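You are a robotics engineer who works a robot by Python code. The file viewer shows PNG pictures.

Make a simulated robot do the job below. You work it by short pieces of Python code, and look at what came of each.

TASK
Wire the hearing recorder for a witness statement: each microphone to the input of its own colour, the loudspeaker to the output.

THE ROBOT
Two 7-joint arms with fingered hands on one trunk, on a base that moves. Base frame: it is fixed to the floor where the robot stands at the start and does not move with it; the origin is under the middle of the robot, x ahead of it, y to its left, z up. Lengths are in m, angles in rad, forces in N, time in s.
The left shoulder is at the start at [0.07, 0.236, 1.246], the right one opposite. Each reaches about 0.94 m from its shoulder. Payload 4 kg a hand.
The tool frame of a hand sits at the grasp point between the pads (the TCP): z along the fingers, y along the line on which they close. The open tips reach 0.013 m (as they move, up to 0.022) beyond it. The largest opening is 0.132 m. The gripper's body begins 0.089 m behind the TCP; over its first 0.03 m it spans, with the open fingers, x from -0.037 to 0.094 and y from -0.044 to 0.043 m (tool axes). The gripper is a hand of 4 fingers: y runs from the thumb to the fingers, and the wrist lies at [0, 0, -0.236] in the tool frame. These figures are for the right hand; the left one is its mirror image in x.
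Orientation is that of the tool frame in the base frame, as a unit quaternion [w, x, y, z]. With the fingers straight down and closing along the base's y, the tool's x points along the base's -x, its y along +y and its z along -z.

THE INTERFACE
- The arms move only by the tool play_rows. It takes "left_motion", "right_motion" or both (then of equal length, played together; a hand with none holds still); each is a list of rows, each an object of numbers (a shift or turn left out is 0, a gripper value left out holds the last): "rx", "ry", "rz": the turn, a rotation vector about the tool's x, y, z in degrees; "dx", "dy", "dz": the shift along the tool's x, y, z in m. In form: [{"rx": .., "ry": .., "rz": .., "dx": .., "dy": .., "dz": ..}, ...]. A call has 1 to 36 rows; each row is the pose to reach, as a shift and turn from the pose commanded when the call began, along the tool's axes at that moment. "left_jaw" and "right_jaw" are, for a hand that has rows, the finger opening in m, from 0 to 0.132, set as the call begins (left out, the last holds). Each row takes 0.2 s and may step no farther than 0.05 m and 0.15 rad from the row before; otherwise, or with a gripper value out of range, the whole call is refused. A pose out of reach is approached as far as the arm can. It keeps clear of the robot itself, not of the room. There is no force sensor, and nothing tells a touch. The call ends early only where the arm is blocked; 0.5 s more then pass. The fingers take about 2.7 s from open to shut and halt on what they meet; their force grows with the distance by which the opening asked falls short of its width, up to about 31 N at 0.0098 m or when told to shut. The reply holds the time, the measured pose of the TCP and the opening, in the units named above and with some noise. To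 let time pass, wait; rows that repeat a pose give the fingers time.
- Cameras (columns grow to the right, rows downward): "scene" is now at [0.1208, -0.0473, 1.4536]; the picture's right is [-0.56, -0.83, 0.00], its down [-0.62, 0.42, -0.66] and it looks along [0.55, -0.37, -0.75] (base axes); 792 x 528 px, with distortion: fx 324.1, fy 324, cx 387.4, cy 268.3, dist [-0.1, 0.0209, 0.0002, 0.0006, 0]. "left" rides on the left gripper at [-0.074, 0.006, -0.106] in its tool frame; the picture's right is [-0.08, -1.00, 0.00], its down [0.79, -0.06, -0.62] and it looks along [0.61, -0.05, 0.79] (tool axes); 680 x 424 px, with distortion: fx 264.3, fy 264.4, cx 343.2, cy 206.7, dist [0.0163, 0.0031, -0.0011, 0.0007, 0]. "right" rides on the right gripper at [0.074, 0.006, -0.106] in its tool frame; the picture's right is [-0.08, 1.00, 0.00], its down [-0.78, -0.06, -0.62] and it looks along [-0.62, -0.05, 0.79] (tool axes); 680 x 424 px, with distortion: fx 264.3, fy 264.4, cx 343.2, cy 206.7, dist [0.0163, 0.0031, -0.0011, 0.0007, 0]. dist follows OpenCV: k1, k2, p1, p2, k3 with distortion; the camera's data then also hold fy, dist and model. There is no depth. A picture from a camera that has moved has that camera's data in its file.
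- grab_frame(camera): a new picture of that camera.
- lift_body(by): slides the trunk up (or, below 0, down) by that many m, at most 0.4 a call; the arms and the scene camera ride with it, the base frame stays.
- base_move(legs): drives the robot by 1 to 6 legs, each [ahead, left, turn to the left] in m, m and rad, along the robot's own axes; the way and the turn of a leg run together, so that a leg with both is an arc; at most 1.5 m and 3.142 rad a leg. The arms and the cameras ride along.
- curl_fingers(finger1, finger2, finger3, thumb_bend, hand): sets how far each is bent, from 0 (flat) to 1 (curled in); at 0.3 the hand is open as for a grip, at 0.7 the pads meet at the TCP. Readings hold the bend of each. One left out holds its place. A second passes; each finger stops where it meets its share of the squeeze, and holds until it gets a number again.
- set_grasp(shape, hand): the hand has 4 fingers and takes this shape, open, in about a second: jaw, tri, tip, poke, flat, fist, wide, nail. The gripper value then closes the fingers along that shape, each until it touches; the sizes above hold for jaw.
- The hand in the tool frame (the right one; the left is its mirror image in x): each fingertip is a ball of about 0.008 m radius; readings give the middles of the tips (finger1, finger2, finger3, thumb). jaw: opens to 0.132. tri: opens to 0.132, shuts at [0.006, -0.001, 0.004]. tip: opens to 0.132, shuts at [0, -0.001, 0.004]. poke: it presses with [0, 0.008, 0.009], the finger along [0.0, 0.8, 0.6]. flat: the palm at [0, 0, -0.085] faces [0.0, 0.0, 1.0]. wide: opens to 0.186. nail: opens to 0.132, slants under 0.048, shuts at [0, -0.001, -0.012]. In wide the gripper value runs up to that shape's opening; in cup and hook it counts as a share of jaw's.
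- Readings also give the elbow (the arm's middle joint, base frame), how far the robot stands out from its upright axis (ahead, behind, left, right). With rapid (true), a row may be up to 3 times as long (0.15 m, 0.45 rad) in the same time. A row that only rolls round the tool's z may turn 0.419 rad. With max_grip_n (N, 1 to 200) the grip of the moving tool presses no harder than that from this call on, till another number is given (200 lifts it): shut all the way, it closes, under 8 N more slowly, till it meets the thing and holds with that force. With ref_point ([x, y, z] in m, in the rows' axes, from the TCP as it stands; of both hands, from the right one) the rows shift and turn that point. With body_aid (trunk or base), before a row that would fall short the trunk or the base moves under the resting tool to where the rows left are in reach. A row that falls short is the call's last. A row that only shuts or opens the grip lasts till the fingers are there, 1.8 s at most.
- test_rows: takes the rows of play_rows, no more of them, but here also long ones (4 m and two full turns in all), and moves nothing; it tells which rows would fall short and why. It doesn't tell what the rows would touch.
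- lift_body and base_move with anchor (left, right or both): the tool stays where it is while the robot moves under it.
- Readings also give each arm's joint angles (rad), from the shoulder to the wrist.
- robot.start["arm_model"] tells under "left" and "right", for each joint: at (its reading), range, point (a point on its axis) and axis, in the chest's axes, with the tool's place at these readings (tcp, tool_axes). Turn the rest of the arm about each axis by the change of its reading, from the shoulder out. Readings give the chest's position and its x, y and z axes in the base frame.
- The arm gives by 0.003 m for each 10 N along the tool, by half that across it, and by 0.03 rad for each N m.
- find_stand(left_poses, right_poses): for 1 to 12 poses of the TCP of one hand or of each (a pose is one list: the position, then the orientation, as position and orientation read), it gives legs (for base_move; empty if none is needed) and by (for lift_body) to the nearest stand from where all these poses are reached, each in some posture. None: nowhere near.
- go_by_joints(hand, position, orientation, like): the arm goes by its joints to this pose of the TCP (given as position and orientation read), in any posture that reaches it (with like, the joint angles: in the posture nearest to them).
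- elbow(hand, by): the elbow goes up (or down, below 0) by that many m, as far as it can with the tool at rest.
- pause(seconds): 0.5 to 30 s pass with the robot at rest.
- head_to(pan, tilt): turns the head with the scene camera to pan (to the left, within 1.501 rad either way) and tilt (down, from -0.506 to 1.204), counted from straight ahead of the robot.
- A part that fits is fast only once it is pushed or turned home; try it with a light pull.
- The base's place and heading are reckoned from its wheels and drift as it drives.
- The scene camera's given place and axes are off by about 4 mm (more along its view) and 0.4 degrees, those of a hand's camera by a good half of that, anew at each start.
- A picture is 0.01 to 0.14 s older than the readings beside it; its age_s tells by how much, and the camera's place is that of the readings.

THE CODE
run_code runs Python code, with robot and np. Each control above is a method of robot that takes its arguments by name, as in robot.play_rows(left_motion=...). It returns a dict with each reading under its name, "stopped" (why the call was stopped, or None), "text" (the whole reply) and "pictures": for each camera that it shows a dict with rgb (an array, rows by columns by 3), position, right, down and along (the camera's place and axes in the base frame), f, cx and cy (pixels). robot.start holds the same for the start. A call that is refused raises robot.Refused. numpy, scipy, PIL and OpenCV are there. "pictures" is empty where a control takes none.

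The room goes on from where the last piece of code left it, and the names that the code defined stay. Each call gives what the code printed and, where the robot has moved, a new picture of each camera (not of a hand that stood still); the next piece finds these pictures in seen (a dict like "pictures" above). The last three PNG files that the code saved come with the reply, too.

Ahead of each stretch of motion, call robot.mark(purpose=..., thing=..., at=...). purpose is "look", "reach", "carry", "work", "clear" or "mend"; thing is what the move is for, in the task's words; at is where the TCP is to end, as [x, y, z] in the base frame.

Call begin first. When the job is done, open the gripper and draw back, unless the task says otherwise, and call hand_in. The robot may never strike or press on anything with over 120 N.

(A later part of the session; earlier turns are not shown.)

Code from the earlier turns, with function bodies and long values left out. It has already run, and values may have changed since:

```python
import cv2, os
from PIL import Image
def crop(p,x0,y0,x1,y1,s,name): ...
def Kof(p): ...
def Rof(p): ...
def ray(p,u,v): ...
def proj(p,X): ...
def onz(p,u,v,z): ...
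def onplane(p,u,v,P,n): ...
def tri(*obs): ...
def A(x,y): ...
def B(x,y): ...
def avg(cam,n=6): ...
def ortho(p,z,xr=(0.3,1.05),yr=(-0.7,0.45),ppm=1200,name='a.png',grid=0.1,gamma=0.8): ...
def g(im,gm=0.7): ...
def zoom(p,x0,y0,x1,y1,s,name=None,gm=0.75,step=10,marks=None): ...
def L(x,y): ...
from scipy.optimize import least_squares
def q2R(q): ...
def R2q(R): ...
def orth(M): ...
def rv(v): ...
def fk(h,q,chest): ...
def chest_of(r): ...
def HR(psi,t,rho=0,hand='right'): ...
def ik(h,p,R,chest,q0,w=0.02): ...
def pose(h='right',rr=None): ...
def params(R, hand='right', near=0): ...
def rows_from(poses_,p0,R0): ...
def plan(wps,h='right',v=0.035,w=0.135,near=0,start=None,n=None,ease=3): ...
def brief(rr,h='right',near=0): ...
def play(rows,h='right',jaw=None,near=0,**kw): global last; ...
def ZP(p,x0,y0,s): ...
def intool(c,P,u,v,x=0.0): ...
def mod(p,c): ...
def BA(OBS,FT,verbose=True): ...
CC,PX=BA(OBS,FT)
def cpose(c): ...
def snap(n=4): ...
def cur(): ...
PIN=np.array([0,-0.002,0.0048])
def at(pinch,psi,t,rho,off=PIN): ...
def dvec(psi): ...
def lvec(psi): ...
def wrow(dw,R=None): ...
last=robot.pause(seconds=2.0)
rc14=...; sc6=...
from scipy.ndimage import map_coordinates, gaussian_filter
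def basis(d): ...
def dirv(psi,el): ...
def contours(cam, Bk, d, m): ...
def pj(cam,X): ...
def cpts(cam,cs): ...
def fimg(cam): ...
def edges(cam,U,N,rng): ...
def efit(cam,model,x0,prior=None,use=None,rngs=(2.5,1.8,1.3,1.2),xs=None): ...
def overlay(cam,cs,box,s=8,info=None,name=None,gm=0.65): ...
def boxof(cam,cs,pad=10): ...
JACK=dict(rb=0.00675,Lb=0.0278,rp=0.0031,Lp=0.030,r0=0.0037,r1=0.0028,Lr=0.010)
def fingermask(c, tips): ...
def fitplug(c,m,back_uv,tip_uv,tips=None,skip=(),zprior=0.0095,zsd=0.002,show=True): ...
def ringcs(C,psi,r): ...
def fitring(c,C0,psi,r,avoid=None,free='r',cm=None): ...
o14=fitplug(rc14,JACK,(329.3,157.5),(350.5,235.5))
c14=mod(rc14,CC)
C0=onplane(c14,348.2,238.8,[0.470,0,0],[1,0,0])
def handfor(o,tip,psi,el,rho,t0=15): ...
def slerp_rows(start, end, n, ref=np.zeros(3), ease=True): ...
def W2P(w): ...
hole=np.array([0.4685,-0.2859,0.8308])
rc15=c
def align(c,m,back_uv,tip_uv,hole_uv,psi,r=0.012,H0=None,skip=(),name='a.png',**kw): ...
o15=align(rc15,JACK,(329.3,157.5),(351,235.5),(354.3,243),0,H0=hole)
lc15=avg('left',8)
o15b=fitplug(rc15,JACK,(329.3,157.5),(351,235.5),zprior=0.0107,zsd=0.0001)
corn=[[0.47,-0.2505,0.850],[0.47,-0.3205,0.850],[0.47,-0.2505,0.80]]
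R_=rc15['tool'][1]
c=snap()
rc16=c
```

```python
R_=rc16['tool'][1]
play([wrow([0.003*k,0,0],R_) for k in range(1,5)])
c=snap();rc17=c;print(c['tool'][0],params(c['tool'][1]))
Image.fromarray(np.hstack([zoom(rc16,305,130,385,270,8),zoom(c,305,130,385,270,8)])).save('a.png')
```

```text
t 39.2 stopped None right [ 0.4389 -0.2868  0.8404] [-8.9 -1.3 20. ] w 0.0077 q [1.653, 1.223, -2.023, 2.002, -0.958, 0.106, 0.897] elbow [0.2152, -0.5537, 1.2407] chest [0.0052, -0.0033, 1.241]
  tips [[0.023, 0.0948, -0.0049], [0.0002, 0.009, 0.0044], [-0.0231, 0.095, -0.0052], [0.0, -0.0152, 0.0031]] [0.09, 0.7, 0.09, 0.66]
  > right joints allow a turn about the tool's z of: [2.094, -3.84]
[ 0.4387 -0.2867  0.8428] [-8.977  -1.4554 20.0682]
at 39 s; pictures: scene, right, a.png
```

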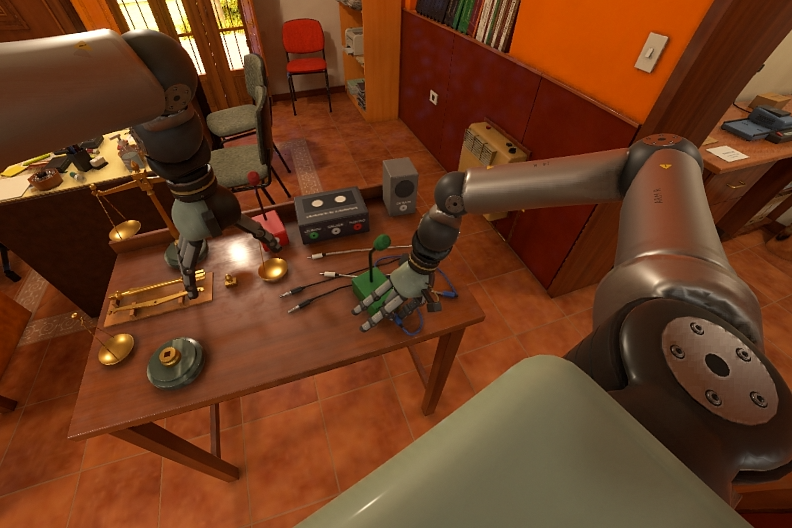

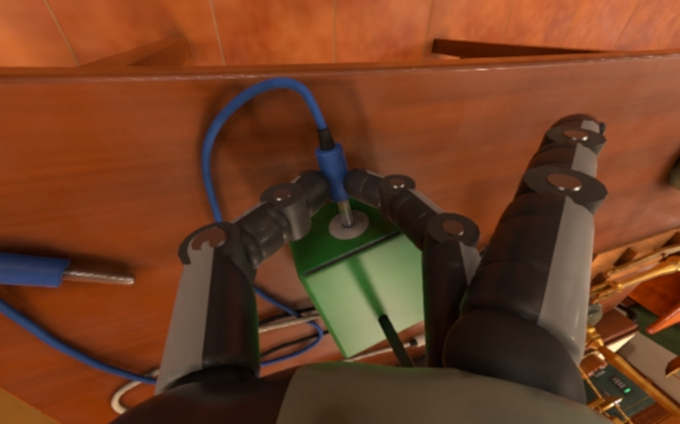

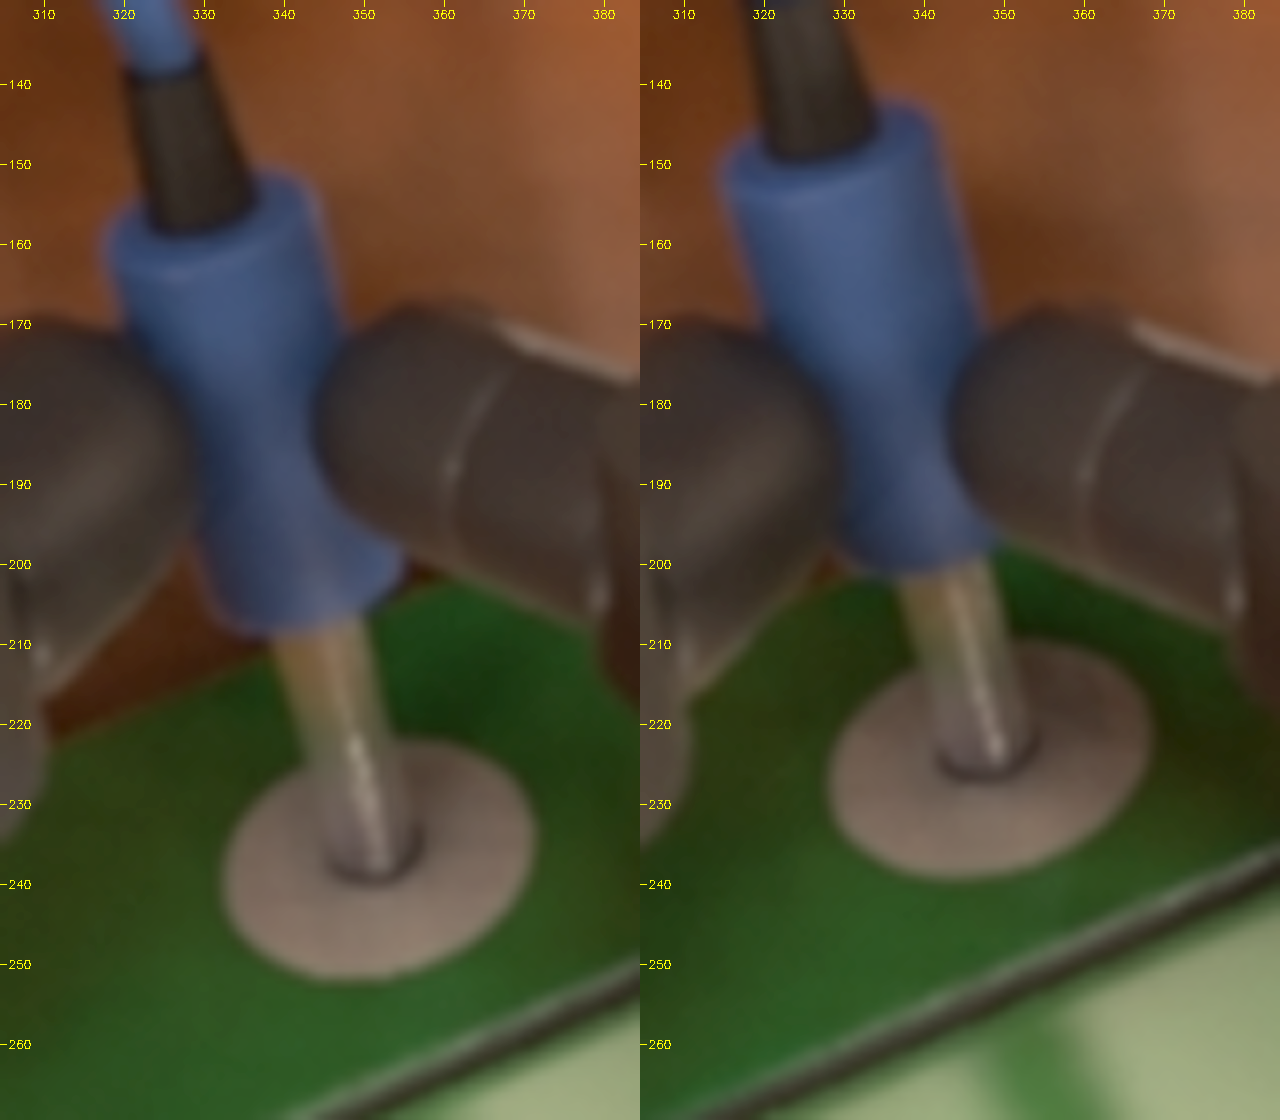

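```python
def fitin(c,m,hole_uv,psi,H0,r=0.0122,s0=0.02,tips=None,name='a.png',held=True,a0=(0,0),skip=()):
    # plug whose axis passes through the middle of the ring
    cm=mod(c,CC);C0=onplane(cm,*hole_uv,H0,dvec(psi))
    fake=dict(Bk=C0-0.04*dvec(psi),tip=C0)
    C,ri=fitring(c,C0,psi,r,fake)
    fm=fingermask(c,tips or last['right_fingertips']) if held else (lambda U,nm:np.ones(len(U),bool))
    def model(y):
        d=dirv(y[1],y[2]);return [k for k in contours(cm,C-d*(y[0]+m['Lb']),d,m) if k[0] not in ('tip','pin')+tuple(skip)]
    best=None
    for el in (-6,-3,0,3,6):
      for ds in (-0.002,0,0.002):
        y,info=efit(cm,model,[s0+ds,psi+a0[0],a0[1]+el],use=fm,xs=[.001,1,1],rngs=(2.5,1.5,1.0))
        sc_=np.sum(info['W']*np.exp(-(info['res']/0.4)**2))
        if best is None or sc_>best[0]: best=(sc_,y,info)
    _,y,info=best
    print('ring',C,'gap %.1f mm heading %.1f elev %.1f'%(y[0]*1000,y[1],y[2]),'sd',info['sd'].round(4))
    cs=model(y)+ringcs(C,psi,r)
    overlay(cm,cs,boxof(cm,cs,12),8,{k:np.concatenate([info[k],ri[k]]) for k in ('E','W')},name)
    d=dirv(y[1],y[2]);Bk=C-d*(y[0]+m['Lb']);p,R=c['tool']
    print('back in tool',R.T@(Bk-p)*1000,'front in tool',R.T@(Bk+d*m['Lb']-p)*1000)
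    return dict(C=C,d=d,Bk=Bk,gap=y[0])
i17=fitin(rc17,JACK,(348.2,224),0,hole,s0=0.021)
i16=fitin(rc16,JACK,(351.8,236.8),0,hole,s0=0.026,name='b.png')
```

```text
ring [ 0.4707 -0.2862  0.8316] gap 19.6 mm heading -2.4 elev 7.8 sd [0.0001 0.0882 0.4085]
back in tool [14.7212 -5.9124 17.0037] front in tool [-12.5702  -1.6703  13.8374]
ring [ 0.4679 -0.2852  0.8299] gap 24.9 mm heading -2.3 elev 7.3 sd [0.0002 0.0858 0.4067]
back in tool [ 9.9728 -5.1054 16.5711] front in tool [-17.3557  -0.8868  13.7075]
at 39 s; pictures: a.png, b.png
```

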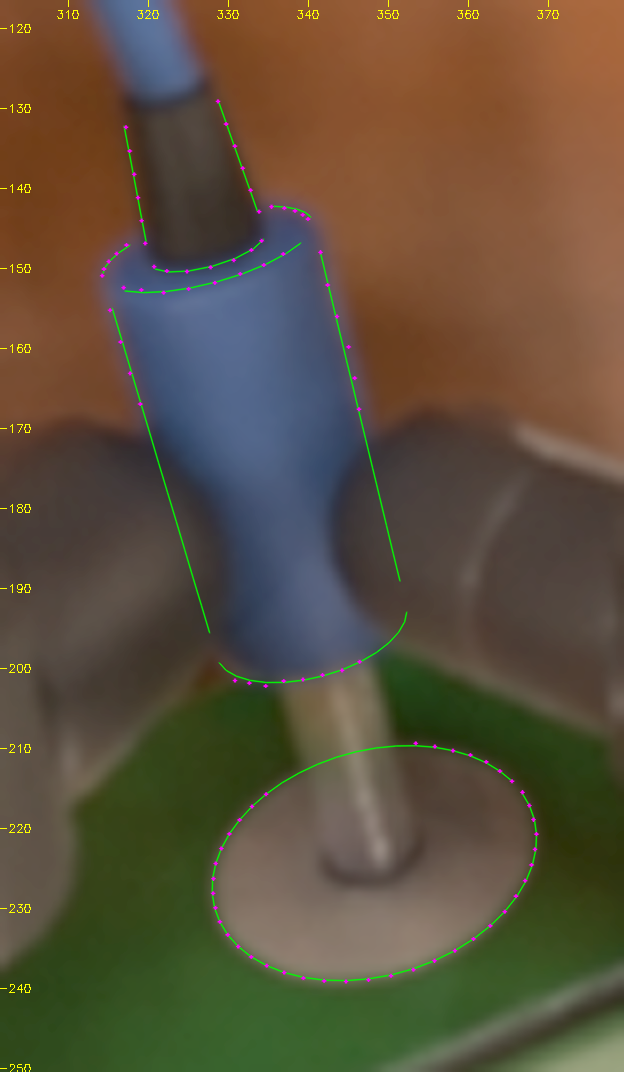

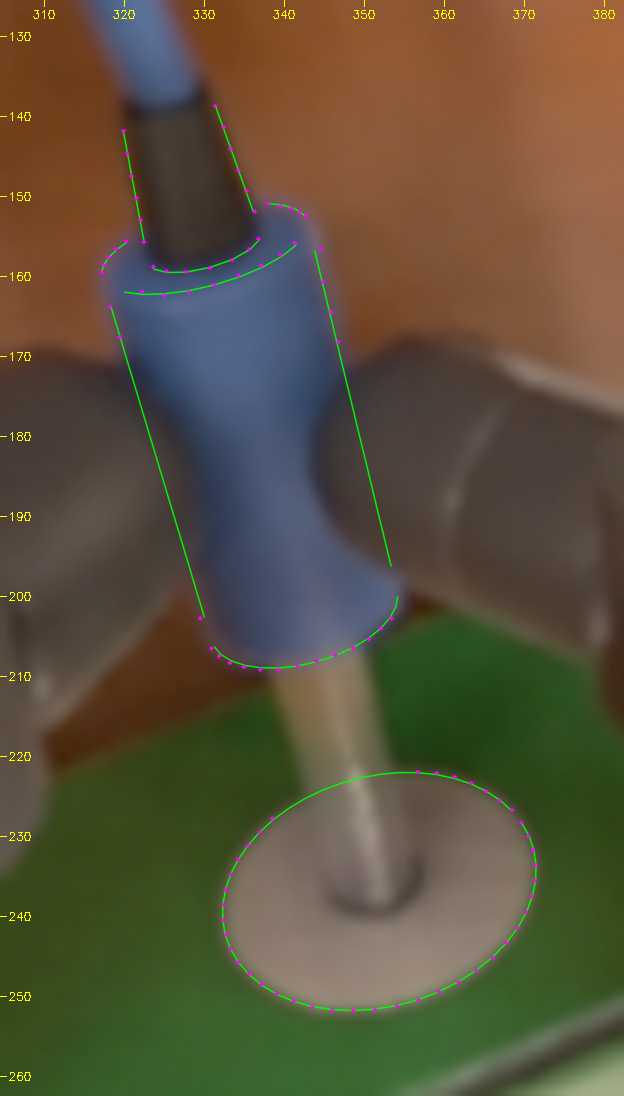

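```python
R_=rc17['tool'][1]
play([wrow([0,-0.0004,0.0015],R_),wrow([0.001,-0.0008,0.003],R_),wrow([0.0035,-0.0008,0.003],R_),wrow([0.006,-0.0008,0.003],R_)])
c=snap();rc18=c;print(c['tool'][0],params(c['tool'][1]))
Image.fromarray(np.hstack([zoom(rc17,305,120,385,260,8),zoom(c,305,120,385,260,8)])).save('a.png')
```

```text
t 40.5 stopped None right [ 0.4448 -0.2875  0.8434] [-9.  -1.4 20. ] w 0.0077 q [1.658, 1.216, -2.014, 1.99, -0.967, 0.115, 0.897] elbow [0.2163, -0.5494, 1.2421] chest [0.0053, -0.0034, 1.241]
  tips [[0.0232, 0.0931, -0.0038], [-0.0004, 0.0076, 0.0053], [-0.023, 0.093, -0.0035], [0.0001, -0.0136, 0.0038]] [0.1, 0.7, 0.1, 0.66]
  > right joints allow a turn about the tool's z of: [2.094, -3.84]
[ 0.444  -0.2873  0.8442] [-8.9275 -1.3276 20.0164]
at 40 s; pictures: scene, right, a.png
```

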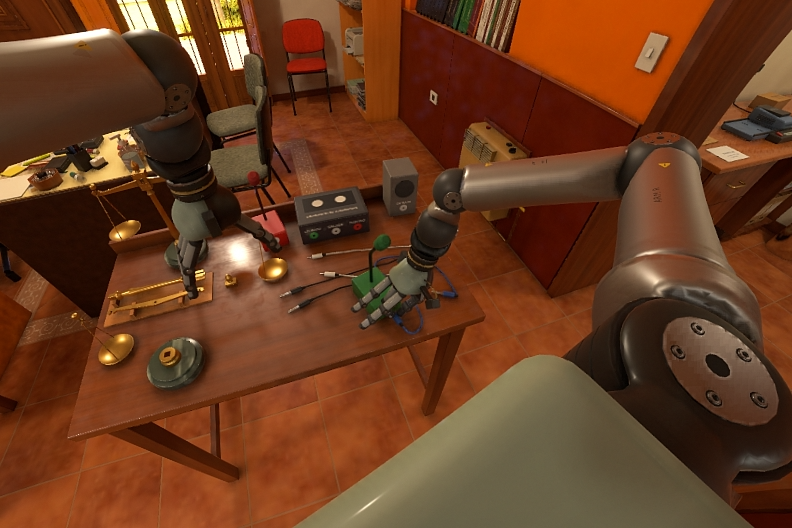

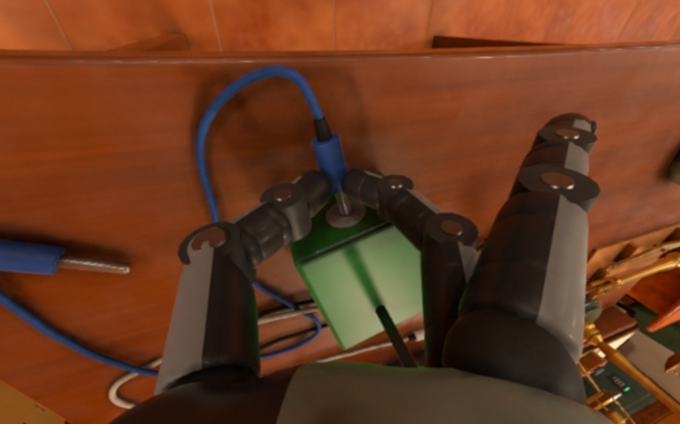

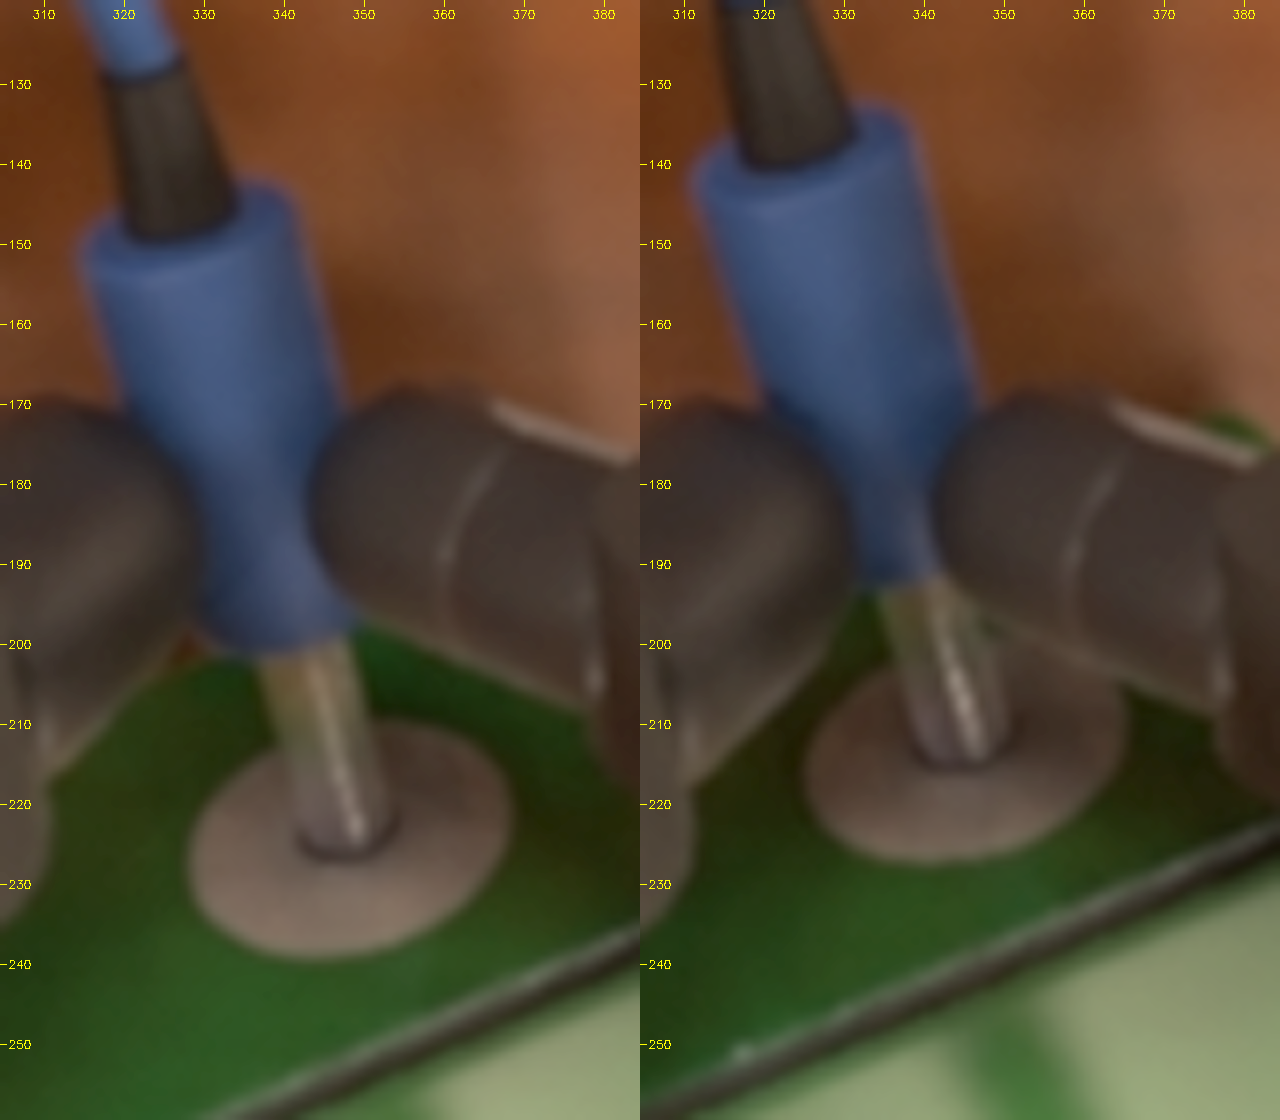

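```python
i18=fitin(rc18,JACK,(344.7,212.5),0,hole,s0=0.018,name='b.png',a0=(-2,4))
d_=dirv(-1,3);Pp=i18['C']-d_*(i18['gap']+0.019);print(Pp)
w=at(Pp,-1,4,18);print(np.round(w,4))
ps=slerp_rows(rc18['tool'],W2P(w),5,PIN);rows=[dict(dx=0.0)]*2+rows_from(ps,*rc18['tool'])
play(rows,jaw=0.024)
c=snap();rc19=c;print(c['tool'][0],params(c['tool'][1]))
zoom(c,270,120,410,260,8,'a.png')
```

```text
ring [ 0.4707 -0.2859  0.829 ] gap 19.0 mm heading -1.2 elev 3.3 sd [0.0001 0.0809 0.4075]
back in tool [19.7951 -6.8473 17.0059] front in tool [-7.6927 -2.7855 16.1311]
[ 0.4328 -0.2852  0.827 ]
[ 0.4324 -0.2848  0.8322 -1.      4.     18.    ]
t 43.3 stopped None right [ 0.4341 -0.2856  0.8312] [-0.7  3.8 17.9] w 0.0249 q [1.635, 1.232, -2.032, 2.056, -0.934, 0.003, 0.789] elbow [0.2131, -0.5527, 1.2368] chest [0.0057, -0.0033, 1.241]
  tips [[0.0235, 0.1031, -0.011], [-0.0003, 0.0197, 0.0051], [-0.0224, 0.1034, -0.0118], [-0.0006, -0.0214, 0.0039]] [0.01, 0.63, 0.01, 0.63]
  > right joints allow a turn about the tool's z of: [2.269, -3.84]
[ 0.4325 -0.2842  0.8318] [-0.7532  3.853  17.8387]
at 43 s; pictures: scene, right, b.png, a.png
```

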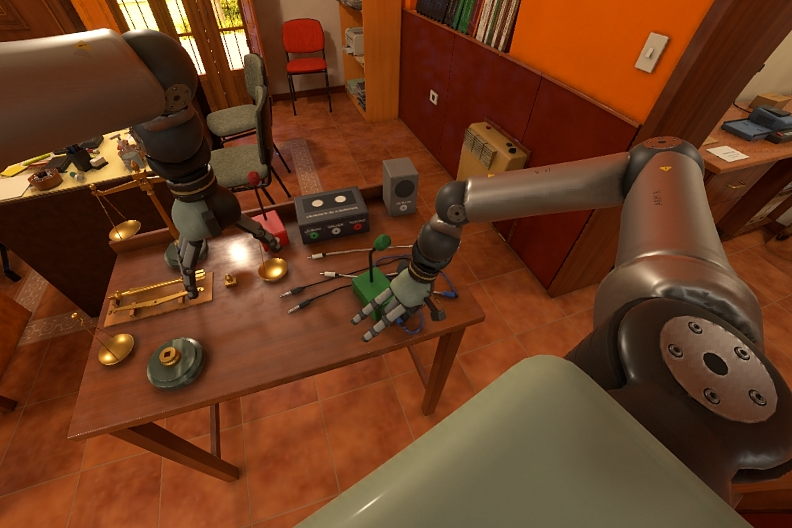

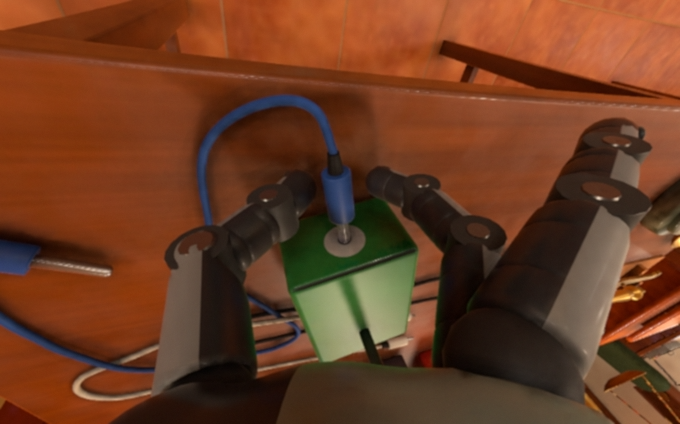

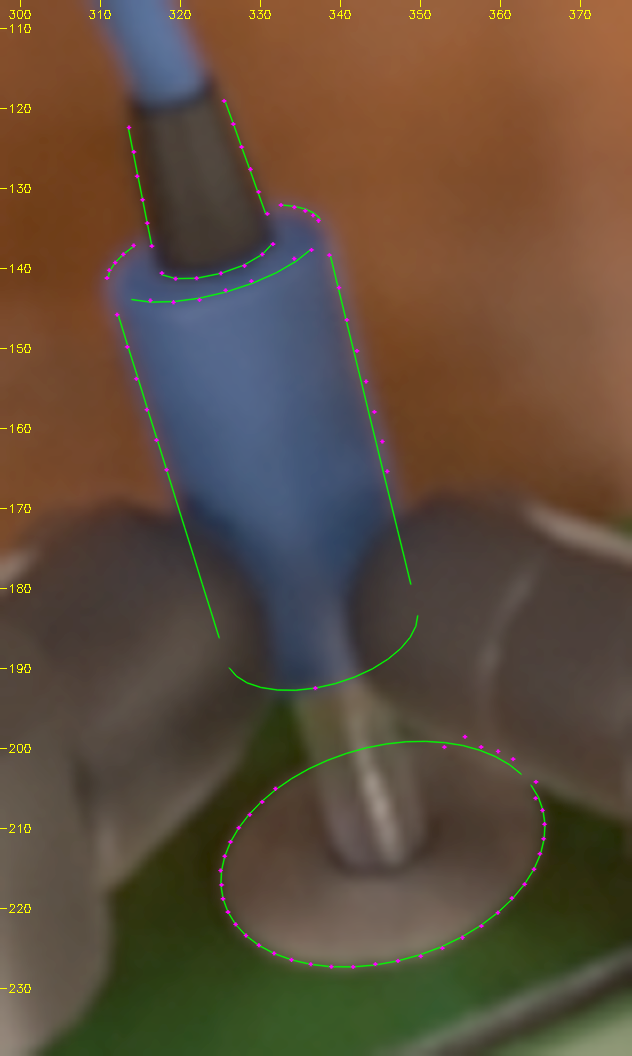

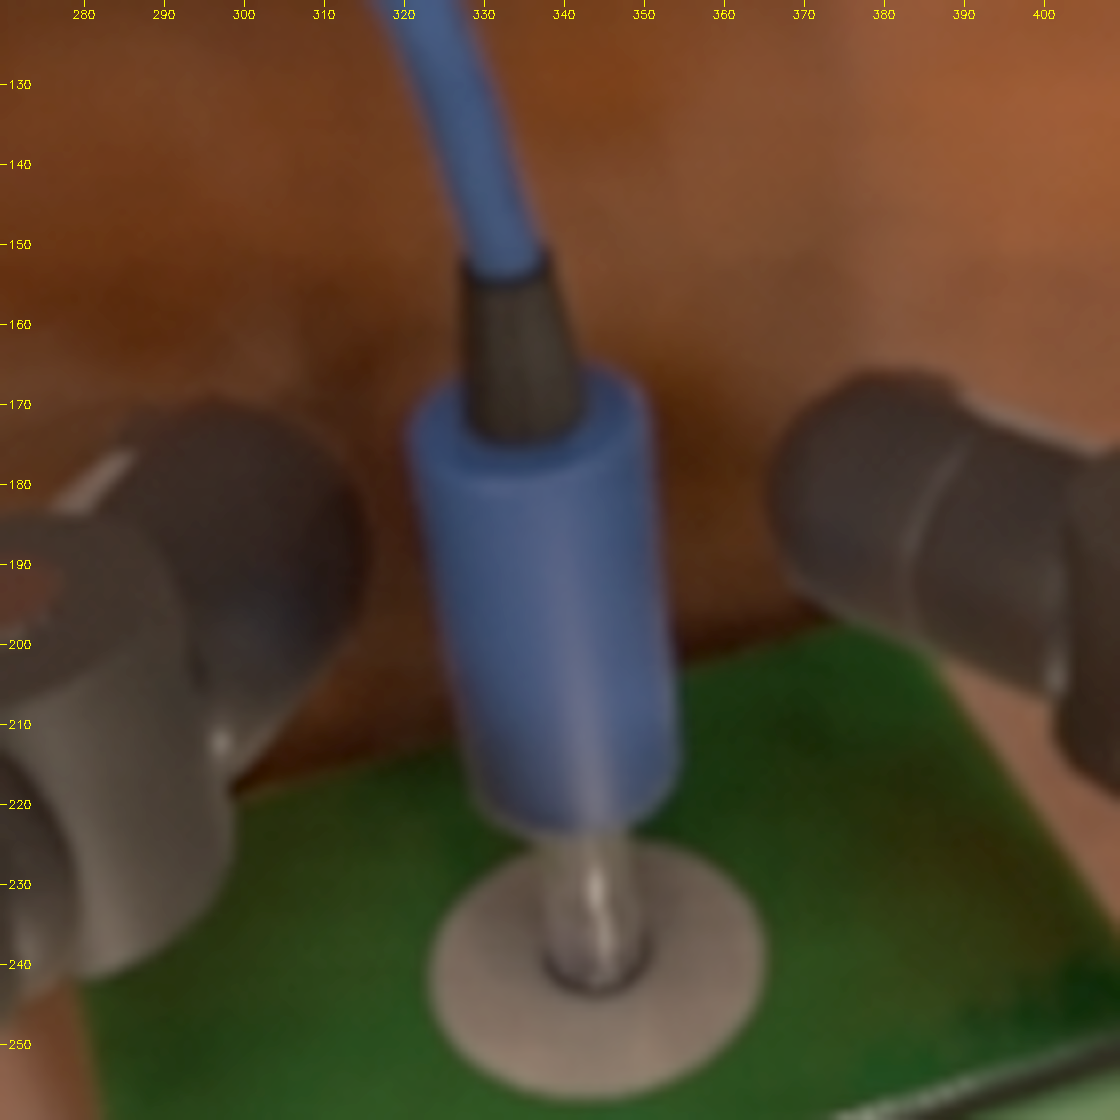

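```python
i19=fitin(rc19,JACK,(344.2,240.3),0,hole,s0=0.019,name='b.png',a0=(0,3),held=False)
play([dict(dx=0.0)],jaw=0.0,max_grip_n=25)
c=snap();rc20=c;print(c['tool'][0],params(c['tool'][1]))
zoom(c,270,120,410,260,8,'a.png')
```

```text
ring [ 0.4695 -0.2857  0.8303] gap 22.0 mm heading 1.0 elev -5.2 sd [0.0003 0.0871 0.3683]
back in tool [12.2999 -1.4839 -4.4662] front in tool [-15.128   -1.4463   0.0674]
t 45.0 stopped None right [ 0.4347 -0.2866  0.8306] [-0.9  3.8 17.8] w 0.0077 q [1.635, 1.232, -2.033, 2.054, -0.934, 0.003, 0.789] elbow [0.2131, -0.5527, 1.2368] chest [0.0058, -0.0037, 1.2409]
  tips [[0.0239, 0.0931, -0.004], [-0.0002, 0.0098, 0.004], [-0.0227, 0.0924, -0.0044], [0.0006, -0.0117, 0.0014]] [0.1, 0.69, 0.12, 0.68]
  > right joints allow a turn about the tool's z of: [2.269, -3.84]
[ 0.4332 -0.2861  0.832 ] [-0.8415  3.7578 17.7783]
at 45 s; pictures: scene, right, b.png, a.png
```

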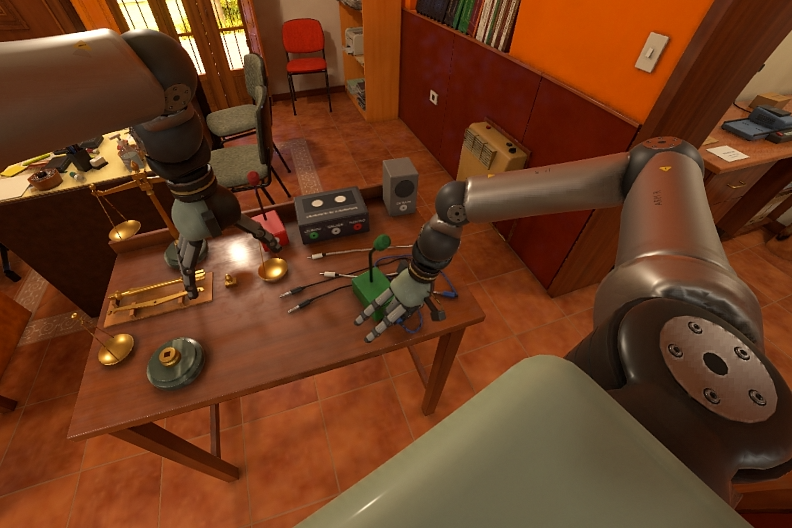

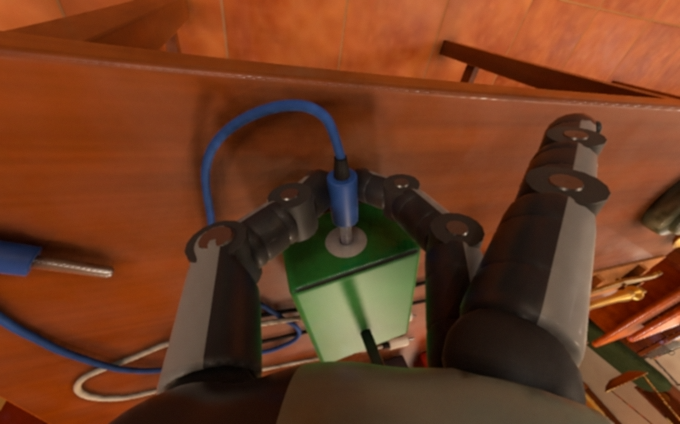

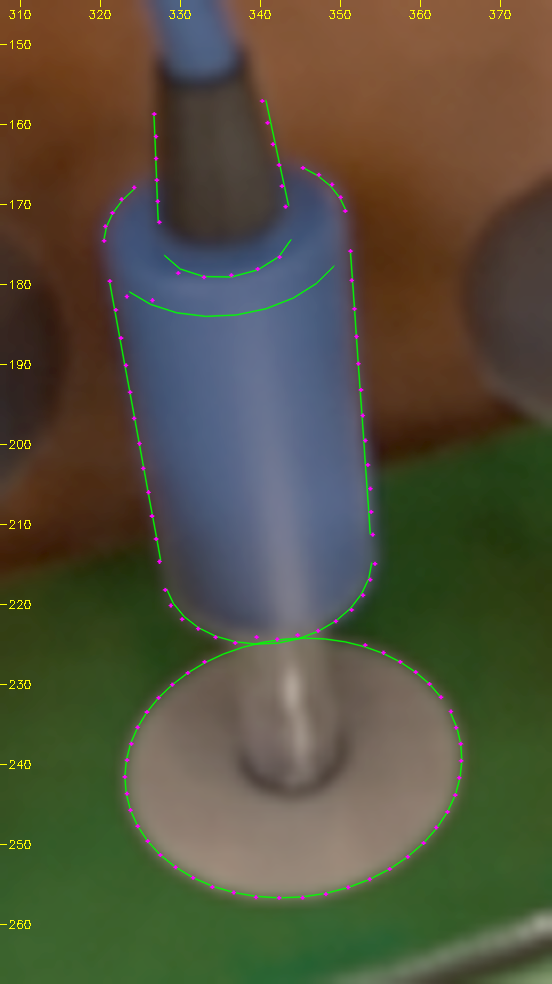

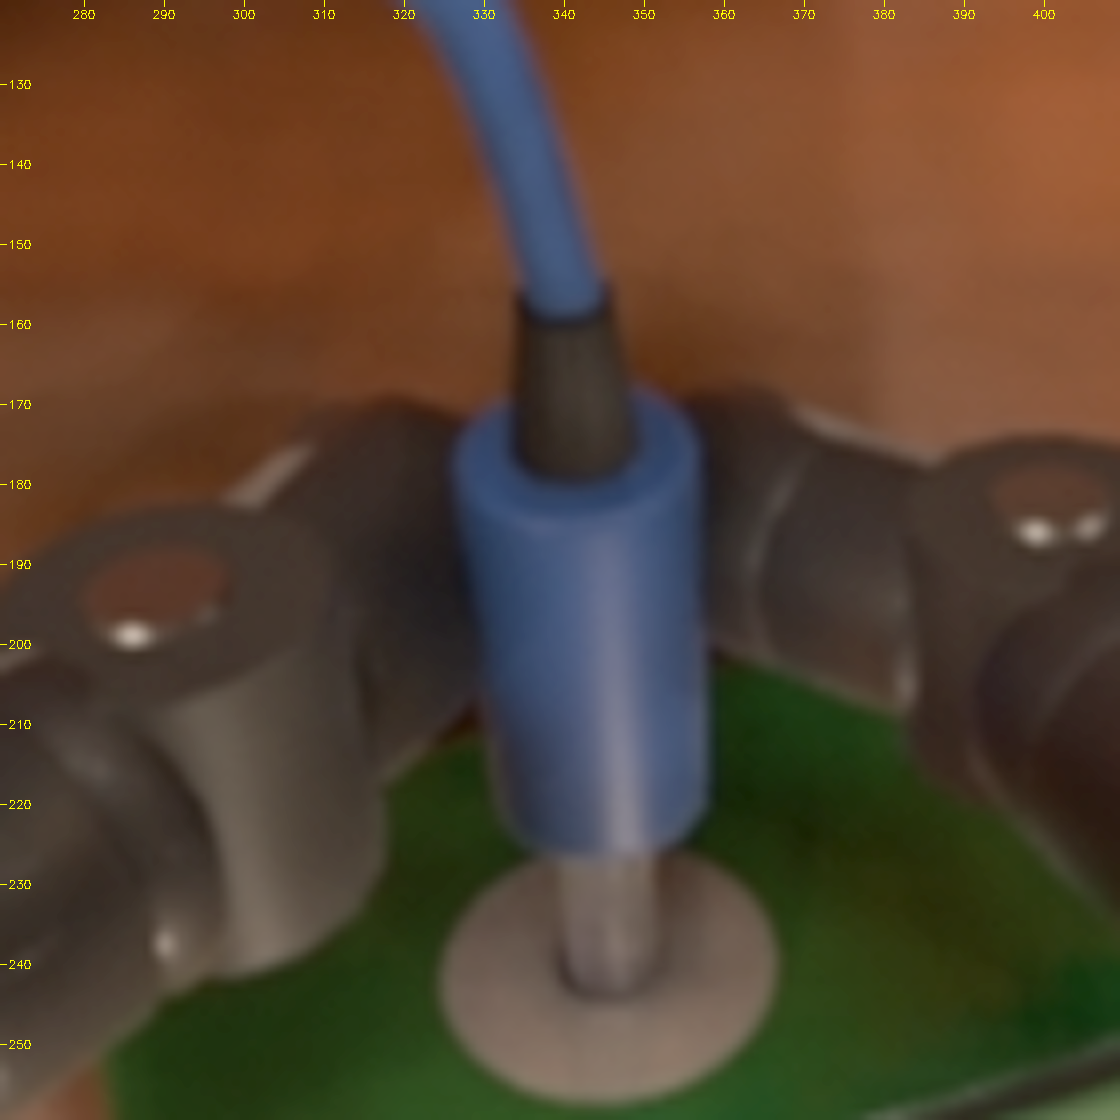

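```python
def fitin(c,m,hole_uv,back_uv,psi,H0,r=0.0122,tips=None,name='a.png',held=False,skip=(),els=(-8,-5,-2,1,4,7)):
    cm=mod(c,CC);C0=onplane(cm,*hole_uv,H0,dvec(psi))
    C,ri=fitring(c,C0,psi,r,dict(Bk=C0-0.04*dvec(psi),tip=C0))
    fm=fingermask(c,tips or last['right_fingertips']) if held else (lambda U,nm:np.ones(len(U),bool))
    def model(y):
        d=dirv(y[1],y[2]);return [k for k in contours(cm,C-d*(y[0]+m['Lb']),d,m) if k[0] not in ('tip','pin')+tuple(skip)]
    best=None
    for el in els:
        a=least_squares(lambda a:pj(cm,C-dirv(a[1],el)*(a[0]+m['Lb']))[0]-back_uv,[0.01,psi],x_scale=[.001,1]).x
        y,info=efit(cm,model,[a[0],a[1],el],use=fm,xs=[.001,1,1],rngs=(1.5,1.2,1.0))
        sc_=np.sum(info['W']*np.exp(-(info['res']/0.4)**2))
        if best is None or sc_>best[0]: best=(sc_,y,info)
    _,y,info=best
    print('ring',C,'gap %.1f mm heading %.1f elev %.1f'%(y[0]*1000,y[1],y[2]),'sd',info['sd'].round(4))
    cs=model(y)+ringcs(C,psi,r)
    overlay(cm,cs,boxof(cm,cs,12),8,{k:np.concatenate([info[k],ri[k]]) for k in ('E','W')},name)
    d=dirv(y[1],y[2]);Bk=C-d*(y[0]+m['Lb']);p,R=c['tool']
    print('back in tool',R.T@(Bk-p)*1000,'front in tool',R.T@(Bk+d*m['Lb']-p)*1000)
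    return dict(C=C,d=d,Bk=Bk,gap=y[0])
i19=fitin(rc19,JACK,(344.2,240.3),(335.5,172),0,hole,name='a.png')
i20=fitin(rc20,JACK,(345.5,241),(341.5,176),0,hole,name='b.png')
```

```text
ring [ 0.4695 -0.2857  0.8303] gap 22.3 mm heading 1.1 elev -5.5 sd [0.0003 0.0865 0.3663]
back in tool [12.4906 -1.4752 -4.6967] front in tool [-14.9193  -1.4426  -0.0556]
ring [ 0.4704 -0.2869  0.831 ] gap 18.1 mm heading -2.2 elev -1.1 sd [0.0002 0.1004 0.341 ]
back in tool [ 8.7378  0.7251 -0.2429] front in tool [-18.968   -0.0693   1.902 ]
at 45 s; pictures: a.png, b.png
```

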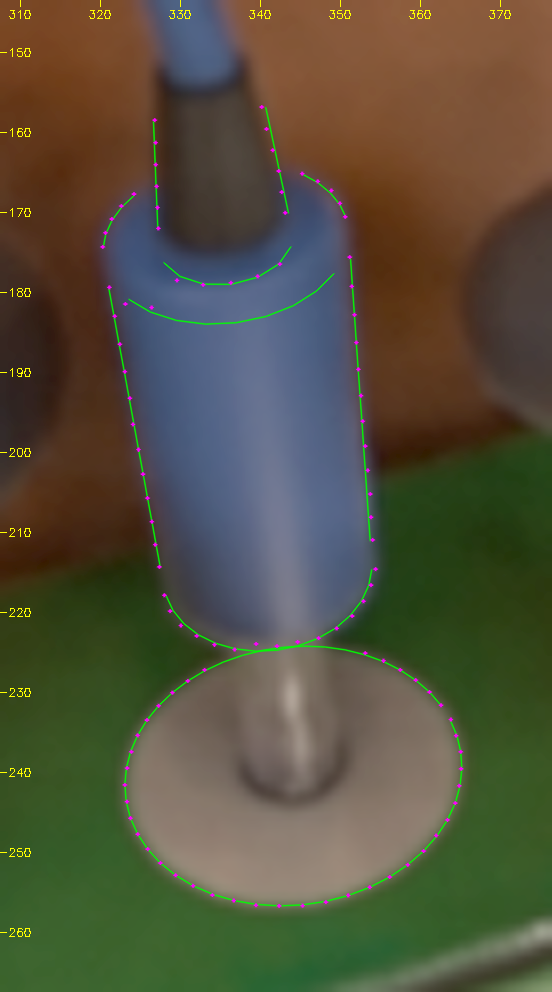

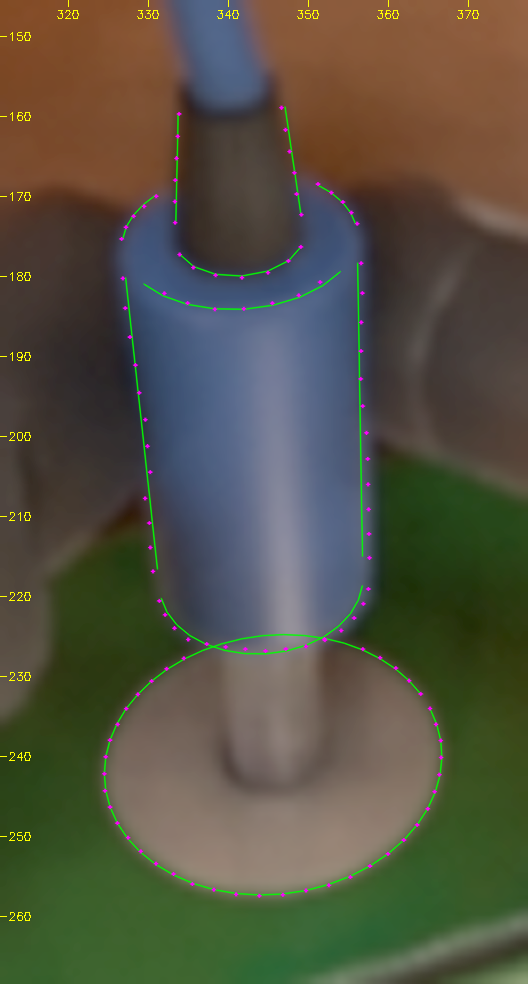

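```python
R_=rc20['tool'][1]
play([wrow([0.002,-0.0008,-0.0005],R_),wrow([0.005,-0.0013,-0.001],R_),wrow([0.008,-0.0013,-0.001],R_),wrow([0.011,-0.0013,-0.001],R_)])
c=snap();rc21=c;print(c['tool'][0],params(c['tool'][1]))
zoom(c,270,120,410,260,8,'a.png')
def diffshow(p,q,box,s,name):
    Image.fromarray(np.hstack([zoom(p,*box,s),zoom(q,*box,s)])).save(name)
lc21=avg('left');diffshow(lc15,lc21,(480,50,680,230),3,'b.png')
```

```text
t 46.3 stopped None right [ 0.4423 -0.2862  0.829 ] [-0.6  3.6 17.8] w 0.0077 q [1.663, 1.203, -2.07, 2.021, -0.916, 0.026, 0.787] elbow [0.2207, -0.5516, 1.2412] chest [0.004, -0.0026, 1.2416]
  tips [[0.0236, 0.0885, -0.0005], [-0.0002, 0.0098, 0.004], [-0.0228, 0.0779, 0.0041], [-0.0001, -0.0097, 0.0025]] [0.15, 0.69, 0.26, 0.68]
  > right joints allow a turn about the tool's z of: [2.269, -3.84]
[ 0.4401 -0.2852  0.83  ] [-0.6559  3.5889 17.7982]
at 46 s; pictures: scene, right, a.png, b.png
```

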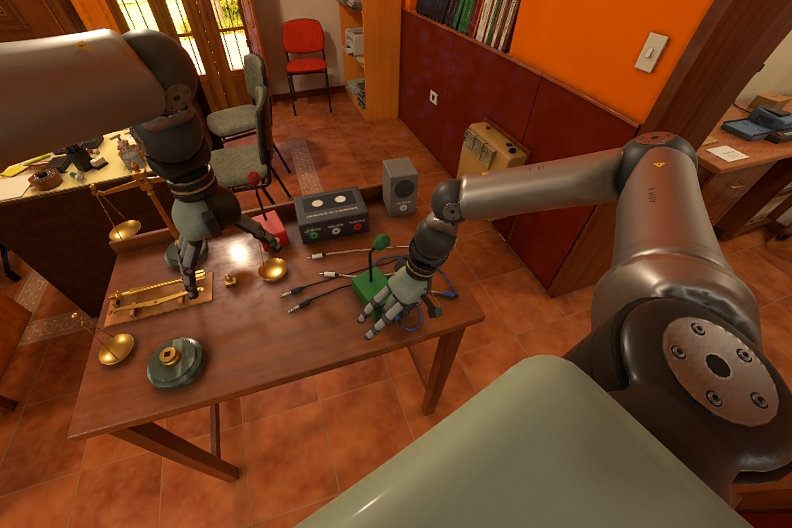

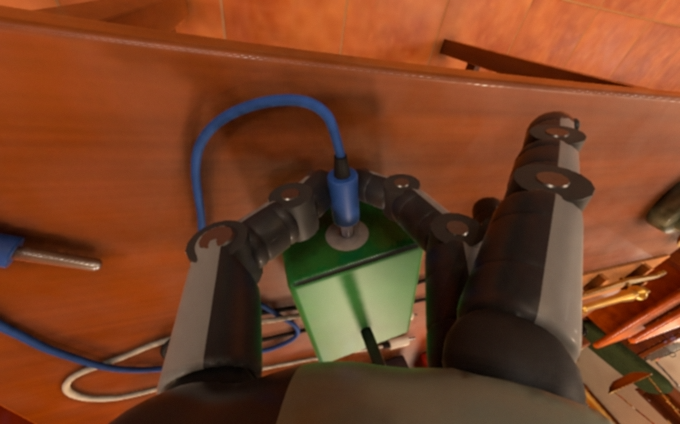

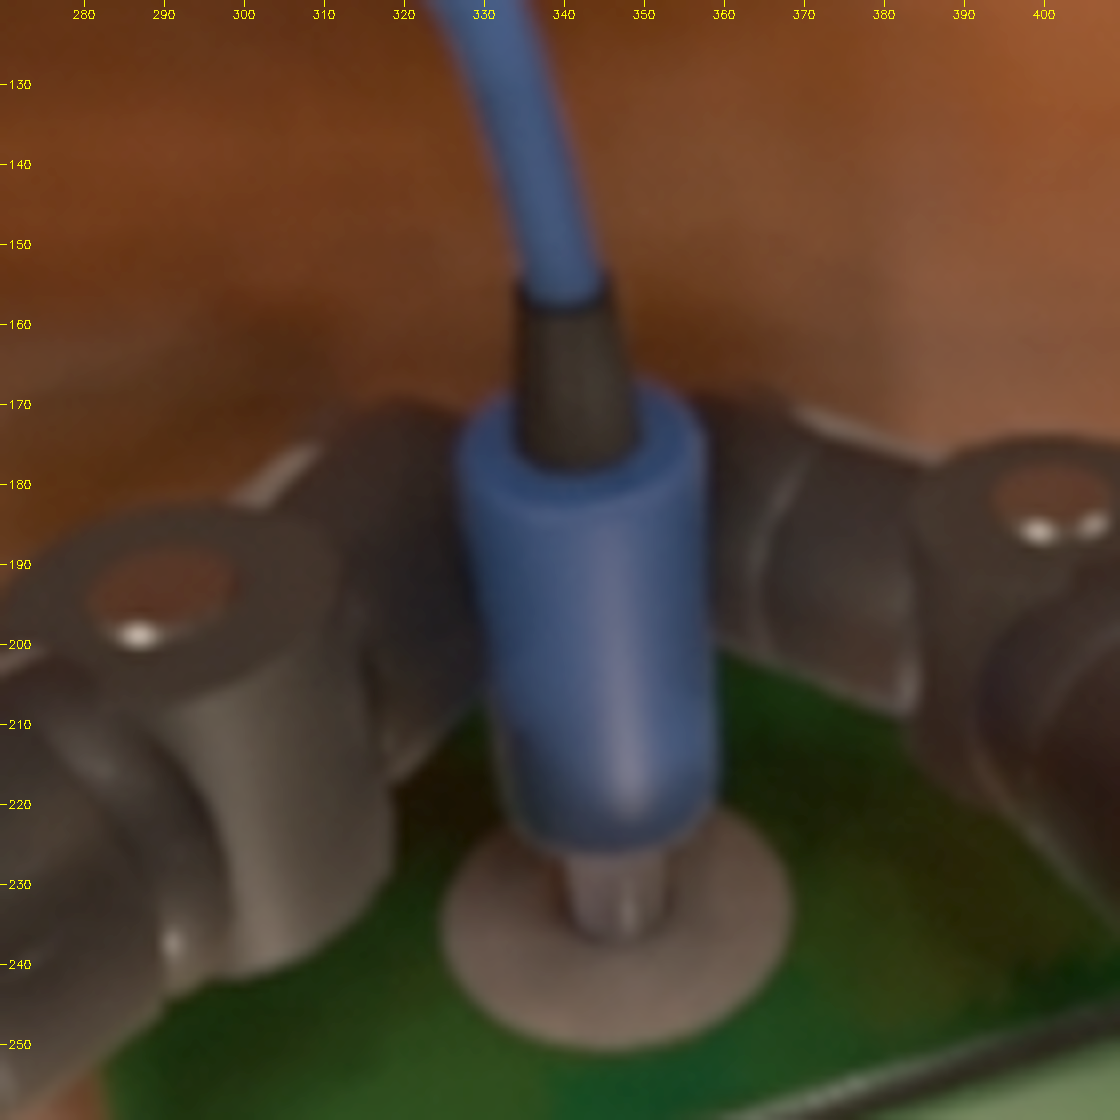

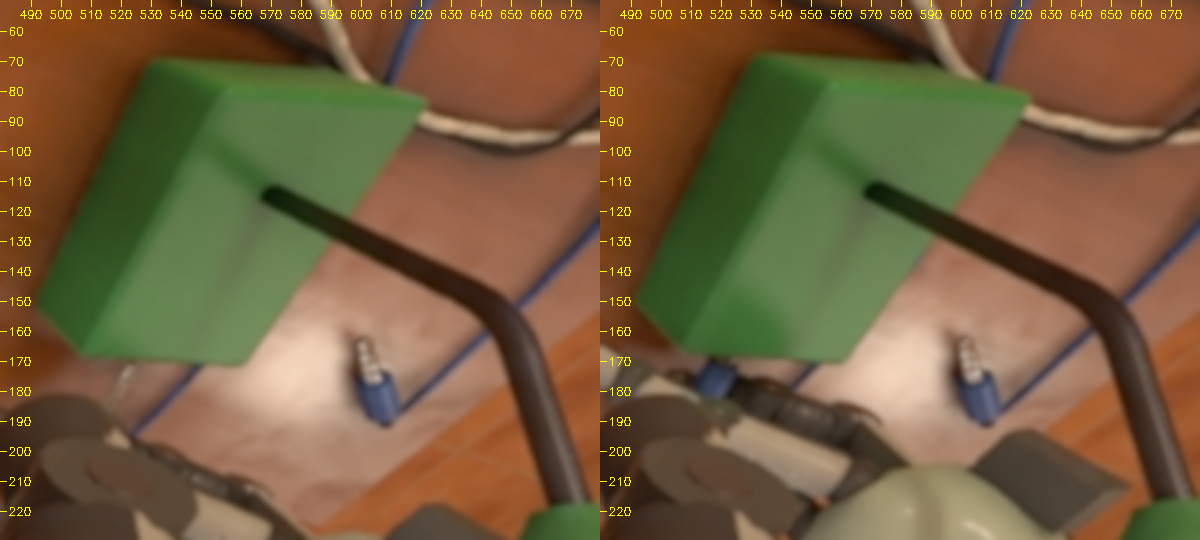

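```python
def shift(p,q,box):
    x0,y0,x1,y1=box
    a=cv2.cvtColor(p['rgb'],cv2.COLOR_RGB2LAB).astype(np.float32);b=cv2.cvtColor(q['rgb'],cv2.COLOR_RGB2LAB).astype(np.float32)
    yy,xx=np.mgrid[y0:y1,x0:x1]
    def f(s): return np.concatenate([(map_coordinates(b[...,k],[yy+s[1],xx+s[0]],order=1)*(1+s[2]*(k==0))-a[y0:y1,x0:x1,k]).ravel() for k in range(3)])
    return least_squares(f,[0.1,0.1,0],diff_step=None,loss='soft_l1',f_scale=4).x[:2].round(2)
print('mic',shift(lc15,lc21,(520,60,560,90)),shift(lc15,lc21,(560,105,590,125)),'black plug',shift(lc15,lc21,(395,20,470,45)),'blue R',shift(lc15,lc21,(590,160,612,192)))
sc21=avg('scene')
print('scene mic',shift(sc6,sc21,(350,268,372,288)),'recorder',shift(sc6,sc21,(295,190,365,245)))
i21=fitin(rc21,JACK,(346.5,234.5),(342,175),0,hole,name='a.png',r=0.012)
i20=fitin(rc20,JACK,(345.5,241),(341.5,176),0,hole,name='b.png',r=0.012)
```

```text
mic [ 0.24 -0.94] [ 0.91 -1.34] black plug [ 0.06 -0.16] blue R [ 0.2  -0.13]
scene mic [-0.18  0.04] recorder [-0.05  0.01]
ring [ 0.4686 -0.2855  0.8318] gap 10.9 mm heading -1.7 elev 0.9 sd [0.0002 0.0952 0.3264]
back in tool [10.0939  1.0173 -1.5533] front in tool [-17.6796   0.6777  -0.3879]
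ring [ 0.4685 -0.2873  0.8326] gap 17.1 mm heading -2.3 elev -0.6 sd [0.0002 0.0969 0.3273]
back in tool [ 9.5229  0.8027 -1.5191] front in tool [-18.2014   0.0125   0.3725]
at 46 s; pictures: a.png, b.png
```

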